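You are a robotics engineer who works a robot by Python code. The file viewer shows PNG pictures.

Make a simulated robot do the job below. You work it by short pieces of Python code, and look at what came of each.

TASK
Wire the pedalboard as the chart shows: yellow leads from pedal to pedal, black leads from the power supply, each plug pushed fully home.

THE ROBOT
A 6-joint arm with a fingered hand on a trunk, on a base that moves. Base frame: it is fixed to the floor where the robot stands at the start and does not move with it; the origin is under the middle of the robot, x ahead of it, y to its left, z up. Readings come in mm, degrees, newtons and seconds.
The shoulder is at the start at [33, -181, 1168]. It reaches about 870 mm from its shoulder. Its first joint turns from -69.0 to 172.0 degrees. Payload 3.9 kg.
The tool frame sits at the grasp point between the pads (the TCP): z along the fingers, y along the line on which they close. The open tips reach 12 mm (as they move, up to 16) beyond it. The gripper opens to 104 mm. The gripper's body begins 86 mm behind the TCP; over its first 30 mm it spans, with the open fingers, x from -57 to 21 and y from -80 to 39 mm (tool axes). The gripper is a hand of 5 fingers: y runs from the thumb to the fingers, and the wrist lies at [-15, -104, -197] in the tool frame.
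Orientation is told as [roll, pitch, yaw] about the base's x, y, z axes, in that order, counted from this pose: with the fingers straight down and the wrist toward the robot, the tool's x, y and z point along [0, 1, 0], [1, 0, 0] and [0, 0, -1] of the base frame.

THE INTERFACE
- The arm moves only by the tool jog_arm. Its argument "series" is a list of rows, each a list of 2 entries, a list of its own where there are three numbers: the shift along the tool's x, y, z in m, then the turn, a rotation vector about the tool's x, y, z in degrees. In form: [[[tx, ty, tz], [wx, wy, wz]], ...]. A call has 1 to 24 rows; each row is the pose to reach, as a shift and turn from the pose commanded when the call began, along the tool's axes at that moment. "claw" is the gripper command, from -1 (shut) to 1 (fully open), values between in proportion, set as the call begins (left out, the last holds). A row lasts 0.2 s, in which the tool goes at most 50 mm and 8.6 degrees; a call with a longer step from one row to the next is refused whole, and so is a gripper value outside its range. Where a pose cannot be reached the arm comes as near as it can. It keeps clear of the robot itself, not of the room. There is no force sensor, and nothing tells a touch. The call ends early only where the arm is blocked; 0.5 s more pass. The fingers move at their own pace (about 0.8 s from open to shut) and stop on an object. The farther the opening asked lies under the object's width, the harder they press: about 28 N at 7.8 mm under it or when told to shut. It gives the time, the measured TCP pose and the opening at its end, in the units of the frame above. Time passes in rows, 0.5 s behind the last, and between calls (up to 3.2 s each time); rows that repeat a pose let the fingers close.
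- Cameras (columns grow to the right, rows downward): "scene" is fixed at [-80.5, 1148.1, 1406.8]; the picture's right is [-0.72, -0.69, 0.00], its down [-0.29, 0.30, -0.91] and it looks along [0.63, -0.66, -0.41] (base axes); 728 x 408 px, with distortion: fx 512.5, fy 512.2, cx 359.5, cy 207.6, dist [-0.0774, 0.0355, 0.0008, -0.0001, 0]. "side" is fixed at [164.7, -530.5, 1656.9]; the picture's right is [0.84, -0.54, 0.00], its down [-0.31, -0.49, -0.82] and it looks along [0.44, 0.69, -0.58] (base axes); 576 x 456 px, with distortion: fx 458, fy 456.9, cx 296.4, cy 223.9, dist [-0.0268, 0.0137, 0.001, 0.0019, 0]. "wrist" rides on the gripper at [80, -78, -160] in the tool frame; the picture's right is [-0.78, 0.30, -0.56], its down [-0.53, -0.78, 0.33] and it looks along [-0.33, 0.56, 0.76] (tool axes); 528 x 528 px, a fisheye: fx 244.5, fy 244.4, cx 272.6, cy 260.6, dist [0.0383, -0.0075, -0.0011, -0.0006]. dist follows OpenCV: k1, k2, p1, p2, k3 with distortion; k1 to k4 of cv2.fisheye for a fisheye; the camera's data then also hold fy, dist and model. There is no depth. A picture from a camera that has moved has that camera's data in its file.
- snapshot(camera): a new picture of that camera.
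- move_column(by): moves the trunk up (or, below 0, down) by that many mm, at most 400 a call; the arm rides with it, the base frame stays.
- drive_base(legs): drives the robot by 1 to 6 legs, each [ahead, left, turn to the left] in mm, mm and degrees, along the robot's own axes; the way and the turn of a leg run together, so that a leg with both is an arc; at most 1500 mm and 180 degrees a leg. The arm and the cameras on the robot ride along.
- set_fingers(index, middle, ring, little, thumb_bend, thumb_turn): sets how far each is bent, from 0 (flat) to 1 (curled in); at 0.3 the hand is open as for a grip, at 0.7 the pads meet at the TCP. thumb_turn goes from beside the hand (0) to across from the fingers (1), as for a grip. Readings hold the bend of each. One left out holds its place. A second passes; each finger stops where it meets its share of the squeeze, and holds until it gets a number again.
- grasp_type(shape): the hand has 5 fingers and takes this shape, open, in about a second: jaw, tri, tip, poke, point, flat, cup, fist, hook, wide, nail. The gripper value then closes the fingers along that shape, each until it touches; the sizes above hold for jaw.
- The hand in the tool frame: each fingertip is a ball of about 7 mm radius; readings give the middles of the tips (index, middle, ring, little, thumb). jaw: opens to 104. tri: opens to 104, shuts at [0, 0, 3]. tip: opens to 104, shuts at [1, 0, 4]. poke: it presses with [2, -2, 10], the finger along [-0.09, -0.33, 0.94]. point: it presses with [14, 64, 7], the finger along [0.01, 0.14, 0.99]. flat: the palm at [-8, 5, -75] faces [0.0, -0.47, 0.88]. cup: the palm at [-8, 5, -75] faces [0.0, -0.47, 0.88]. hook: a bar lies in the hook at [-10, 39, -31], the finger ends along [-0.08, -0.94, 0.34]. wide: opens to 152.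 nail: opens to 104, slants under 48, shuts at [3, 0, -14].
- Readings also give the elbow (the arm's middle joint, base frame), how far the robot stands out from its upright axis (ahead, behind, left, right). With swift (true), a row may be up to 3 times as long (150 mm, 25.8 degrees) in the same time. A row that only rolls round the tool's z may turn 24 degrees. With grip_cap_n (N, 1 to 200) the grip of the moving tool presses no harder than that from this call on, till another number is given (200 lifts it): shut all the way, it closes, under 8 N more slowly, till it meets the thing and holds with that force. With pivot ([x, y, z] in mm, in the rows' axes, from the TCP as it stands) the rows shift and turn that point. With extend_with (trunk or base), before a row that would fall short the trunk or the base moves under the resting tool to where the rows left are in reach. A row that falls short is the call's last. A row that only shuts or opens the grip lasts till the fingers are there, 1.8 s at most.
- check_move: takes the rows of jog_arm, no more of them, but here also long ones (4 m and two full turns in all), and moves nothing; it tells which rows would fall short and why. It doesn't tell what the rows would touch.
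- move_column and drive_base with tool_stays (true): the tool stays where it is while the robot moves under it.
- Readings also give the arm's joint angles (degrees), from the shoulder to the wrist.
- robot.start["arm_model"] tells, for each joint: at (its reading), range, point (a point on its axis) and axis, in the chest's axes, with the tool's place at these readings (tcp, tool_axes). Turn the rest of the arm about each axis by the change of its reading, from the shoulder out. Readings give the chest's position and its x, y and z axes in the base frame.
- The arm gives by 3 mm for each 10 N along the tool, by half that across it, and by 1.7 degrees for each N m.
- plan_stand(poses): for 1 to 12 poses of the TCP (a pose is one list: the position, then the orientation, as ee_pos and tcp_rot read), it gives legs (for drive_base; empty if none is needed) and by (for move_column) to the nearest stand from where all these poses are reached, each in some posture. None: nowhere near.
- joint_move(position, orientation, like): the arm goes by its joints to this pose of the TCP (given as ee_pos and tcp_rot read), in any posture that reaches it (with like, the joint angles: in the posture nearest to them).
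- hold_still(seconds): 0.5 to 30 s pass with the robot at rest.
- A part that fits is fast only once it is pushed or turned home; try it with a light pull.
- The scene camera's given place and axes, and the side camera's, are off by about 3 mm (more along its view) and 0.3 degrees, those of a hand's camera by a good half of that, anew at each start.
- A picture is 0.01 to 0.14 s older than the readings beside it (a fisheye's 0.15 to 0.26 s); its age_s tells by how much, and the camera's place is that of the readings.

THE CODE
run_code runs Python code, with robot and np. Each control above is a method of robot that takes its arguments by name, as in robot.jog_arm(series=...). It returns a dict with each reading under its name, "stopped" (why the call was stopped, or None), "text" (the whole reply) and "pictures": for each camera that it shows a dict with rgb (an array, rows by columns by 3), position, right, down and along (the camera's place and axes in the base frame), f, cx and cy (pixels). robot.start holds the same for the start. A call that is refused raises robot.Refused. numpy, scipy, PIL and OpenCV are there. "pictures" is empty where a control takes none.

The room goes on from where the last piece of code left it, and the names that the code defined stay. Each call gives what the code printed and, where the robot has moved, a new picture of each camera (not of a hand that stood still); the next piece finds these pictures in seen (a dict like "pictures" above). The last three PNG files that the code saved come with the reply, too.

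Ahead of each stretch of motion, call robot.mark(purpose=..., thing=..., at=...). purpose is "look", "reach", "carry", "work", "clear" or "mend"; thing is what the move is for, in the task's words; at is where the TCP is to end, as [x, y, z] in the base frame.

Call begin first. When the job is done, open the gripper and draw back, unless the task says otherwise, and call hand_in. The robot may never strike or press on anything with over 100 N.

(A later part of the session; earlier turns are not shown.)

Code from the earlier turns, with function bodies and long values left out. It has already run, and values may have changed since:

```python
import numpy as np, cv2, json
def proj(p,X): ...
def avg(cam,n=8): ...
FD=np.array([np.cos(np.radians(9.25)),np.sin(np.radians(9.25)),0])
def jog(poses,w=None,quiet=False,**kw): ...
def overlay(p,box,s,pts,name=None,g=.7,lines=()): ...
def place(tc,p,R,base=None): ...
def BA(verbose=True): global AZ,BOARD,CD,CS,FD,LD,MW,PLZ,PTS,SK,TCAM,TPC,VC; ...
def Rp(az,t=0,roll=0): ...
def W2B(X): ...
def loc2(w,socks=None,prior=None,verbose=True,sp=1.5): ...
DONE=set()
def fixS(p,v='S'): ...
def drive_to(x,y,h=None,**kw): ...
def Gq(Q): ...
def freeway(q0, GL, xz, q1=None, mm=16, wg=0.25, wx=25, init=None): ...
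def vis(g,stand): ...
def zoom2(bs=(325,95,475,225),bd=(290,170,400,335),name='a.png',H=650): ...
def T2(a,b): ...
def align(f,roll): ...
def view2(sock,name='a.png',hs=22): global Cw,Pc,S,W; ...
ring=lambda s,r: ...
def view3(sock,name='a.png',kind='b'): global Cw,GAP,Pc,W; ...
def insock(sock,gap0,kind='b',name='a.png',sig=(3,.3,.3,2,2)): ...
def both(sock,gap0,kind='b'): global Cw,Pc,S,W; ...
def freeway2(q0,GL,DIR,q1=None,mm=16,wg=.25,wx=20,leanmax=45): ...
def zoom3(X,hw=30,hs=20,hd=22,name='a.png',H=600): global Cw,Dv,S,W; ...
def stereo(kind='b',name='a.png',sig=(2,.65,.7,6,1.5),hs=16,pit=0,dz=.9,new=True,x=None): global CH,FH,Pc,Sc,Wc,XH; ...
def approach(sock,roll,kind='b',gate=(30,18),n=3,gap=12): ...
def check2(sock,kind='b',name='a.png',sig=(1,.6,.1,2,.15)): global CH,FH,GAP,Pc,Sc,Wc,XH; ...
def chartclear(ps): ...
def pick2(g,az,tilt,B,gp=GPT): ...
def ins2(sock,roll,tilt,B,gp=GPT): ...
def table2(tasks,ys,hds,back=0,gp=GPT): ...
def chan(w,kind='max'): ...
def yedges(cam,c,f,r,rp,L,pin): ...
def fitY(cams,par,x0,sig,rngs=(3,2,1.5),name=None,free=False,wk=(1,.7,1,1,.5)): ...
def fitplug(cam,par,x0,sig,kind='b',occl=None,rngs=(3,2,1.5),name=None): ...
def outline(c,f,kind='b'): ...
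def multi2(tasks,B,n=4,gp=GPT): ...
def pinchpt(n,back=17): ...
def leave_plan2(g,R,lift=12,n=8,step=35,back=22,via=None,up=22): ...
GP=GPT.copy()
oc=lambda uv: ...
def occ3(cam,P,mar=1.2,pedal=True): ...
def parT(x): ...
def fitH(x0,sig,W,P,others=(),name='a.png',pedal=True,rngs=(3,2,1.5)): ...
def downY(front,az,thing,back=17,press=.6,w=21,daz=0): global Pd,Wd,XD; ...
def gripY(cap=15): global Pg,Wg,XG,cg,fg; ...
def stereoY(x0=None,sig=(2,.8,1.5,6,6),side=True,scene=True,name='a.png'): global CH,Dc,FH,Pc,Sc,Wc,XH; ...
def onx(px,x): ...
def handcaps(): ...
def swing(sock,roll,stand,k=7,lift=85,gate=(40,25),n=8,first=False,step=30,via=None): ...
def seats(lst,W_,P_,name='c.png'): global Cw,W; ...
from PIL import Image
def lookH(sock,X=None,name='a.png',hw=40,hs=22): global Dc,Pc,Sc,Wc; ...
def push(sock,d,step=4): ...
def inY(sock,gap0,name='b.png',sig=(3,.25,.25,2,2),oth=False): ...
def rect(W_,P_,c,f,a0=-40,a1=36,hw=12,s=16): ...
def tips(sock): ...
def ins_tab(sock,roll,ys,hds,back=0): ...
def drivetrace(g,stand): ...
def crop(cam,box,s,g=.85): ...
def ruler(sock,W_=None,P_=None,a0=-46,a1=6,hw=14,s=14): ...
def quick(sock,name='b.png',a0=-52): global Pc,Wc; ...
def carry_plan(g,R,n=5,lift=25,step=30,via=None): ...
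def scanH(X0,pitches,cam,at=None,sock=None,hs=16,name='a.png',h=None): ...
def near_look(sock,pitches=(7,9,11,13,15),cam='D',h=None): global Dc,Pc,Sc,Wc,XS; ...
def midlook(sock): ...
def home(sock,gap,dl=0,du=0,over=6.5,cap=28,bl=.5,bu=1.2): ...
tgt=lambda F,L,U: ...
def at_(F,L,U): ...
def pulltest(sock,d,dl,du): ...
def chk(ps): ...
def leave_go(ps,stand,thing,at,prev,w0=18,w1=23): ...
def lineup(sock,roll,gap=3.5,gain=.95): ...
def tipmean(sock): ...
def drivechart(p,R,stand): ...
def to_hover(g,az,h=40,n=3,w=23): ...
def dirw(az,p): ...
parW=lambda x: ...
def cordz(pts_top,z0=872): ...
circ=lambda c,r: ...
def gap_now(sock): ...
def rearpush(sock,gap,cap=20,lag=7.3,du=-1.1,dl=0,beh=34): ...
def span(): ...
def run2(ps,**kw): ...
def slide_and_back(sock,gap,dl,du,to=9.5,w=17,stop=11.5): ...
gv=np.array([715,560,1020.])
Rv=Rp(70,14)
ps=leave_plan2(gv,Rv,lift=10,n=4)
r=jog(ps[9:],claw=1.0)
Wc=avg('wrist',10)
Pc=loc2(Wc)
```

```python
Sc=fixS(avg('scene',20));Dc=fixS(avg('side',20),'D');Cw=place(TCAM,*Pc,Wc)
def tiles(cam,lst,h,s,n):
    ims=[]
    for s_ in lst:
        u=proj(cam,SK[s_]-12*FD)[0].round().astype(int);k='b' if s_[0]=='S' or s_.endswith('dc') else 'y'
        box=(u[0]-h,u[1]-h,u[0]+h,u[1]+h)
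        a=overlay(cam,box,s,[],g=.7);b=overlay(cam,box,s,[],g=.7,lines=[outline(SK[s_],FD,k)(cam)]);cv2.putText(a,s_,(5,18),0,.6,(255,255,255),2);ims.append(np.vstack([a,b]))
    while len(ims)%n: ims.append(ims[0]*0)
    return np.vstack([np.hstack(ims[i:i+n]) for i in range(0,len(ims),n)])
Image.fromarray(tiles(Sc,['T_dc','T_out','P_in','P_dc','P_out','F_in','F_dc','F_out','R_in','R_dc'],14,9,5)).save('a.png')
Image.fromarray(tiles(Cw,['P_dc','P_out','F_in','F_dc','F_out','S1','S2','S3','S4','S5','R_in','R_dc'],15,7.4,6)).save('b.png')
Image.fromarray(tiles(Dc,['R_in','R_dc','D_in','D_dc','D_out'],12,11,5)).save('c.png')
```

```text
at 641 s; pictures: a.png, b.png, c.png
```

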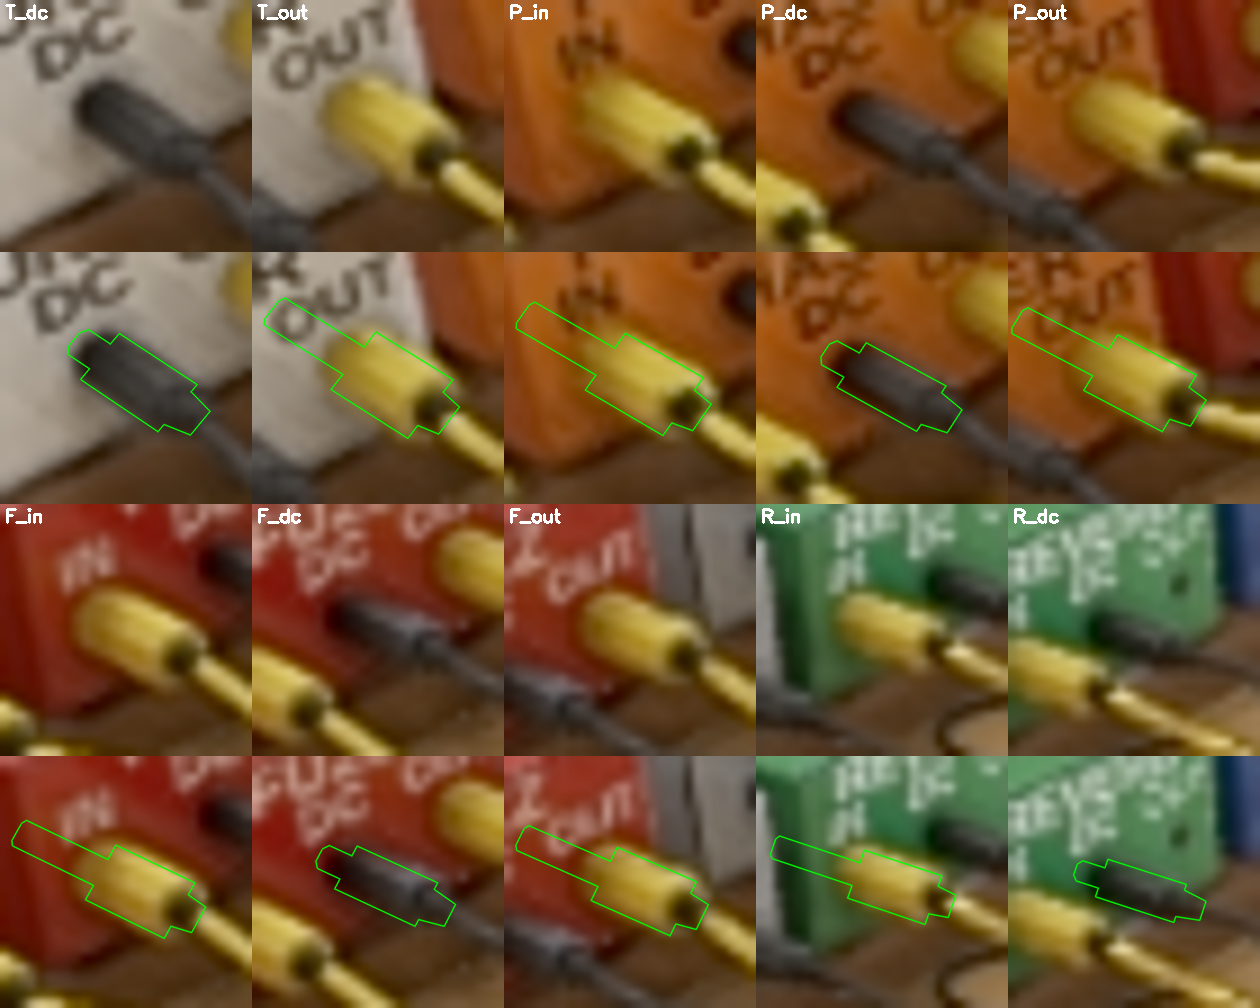

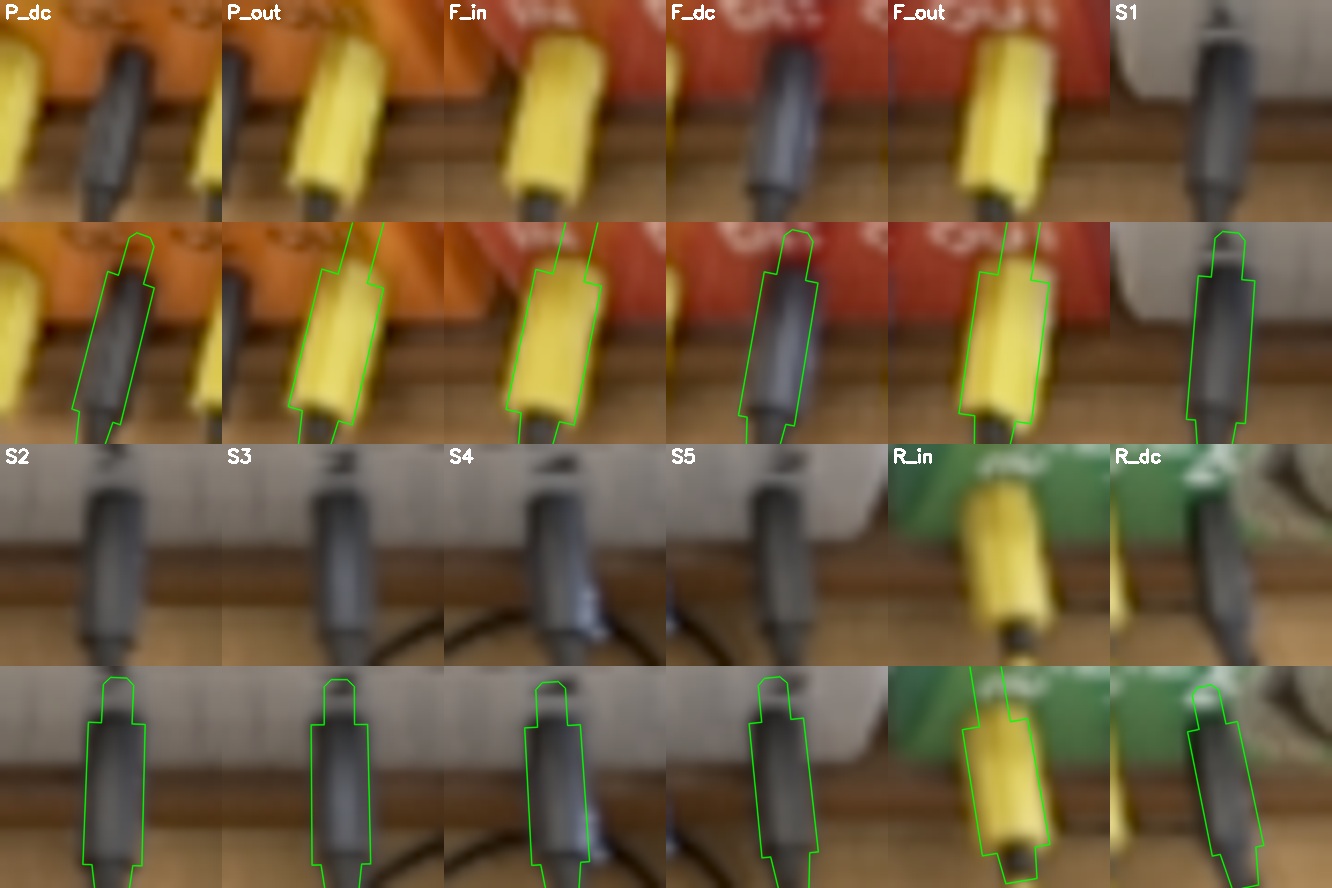

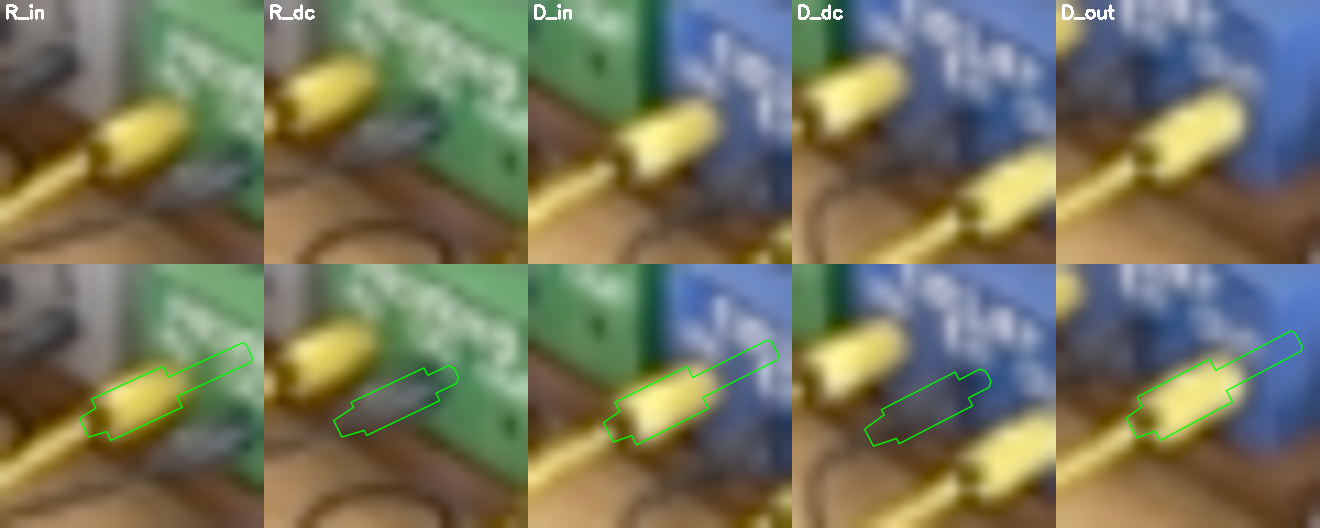

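Request:
hand_in()

```text
Handed in.
```

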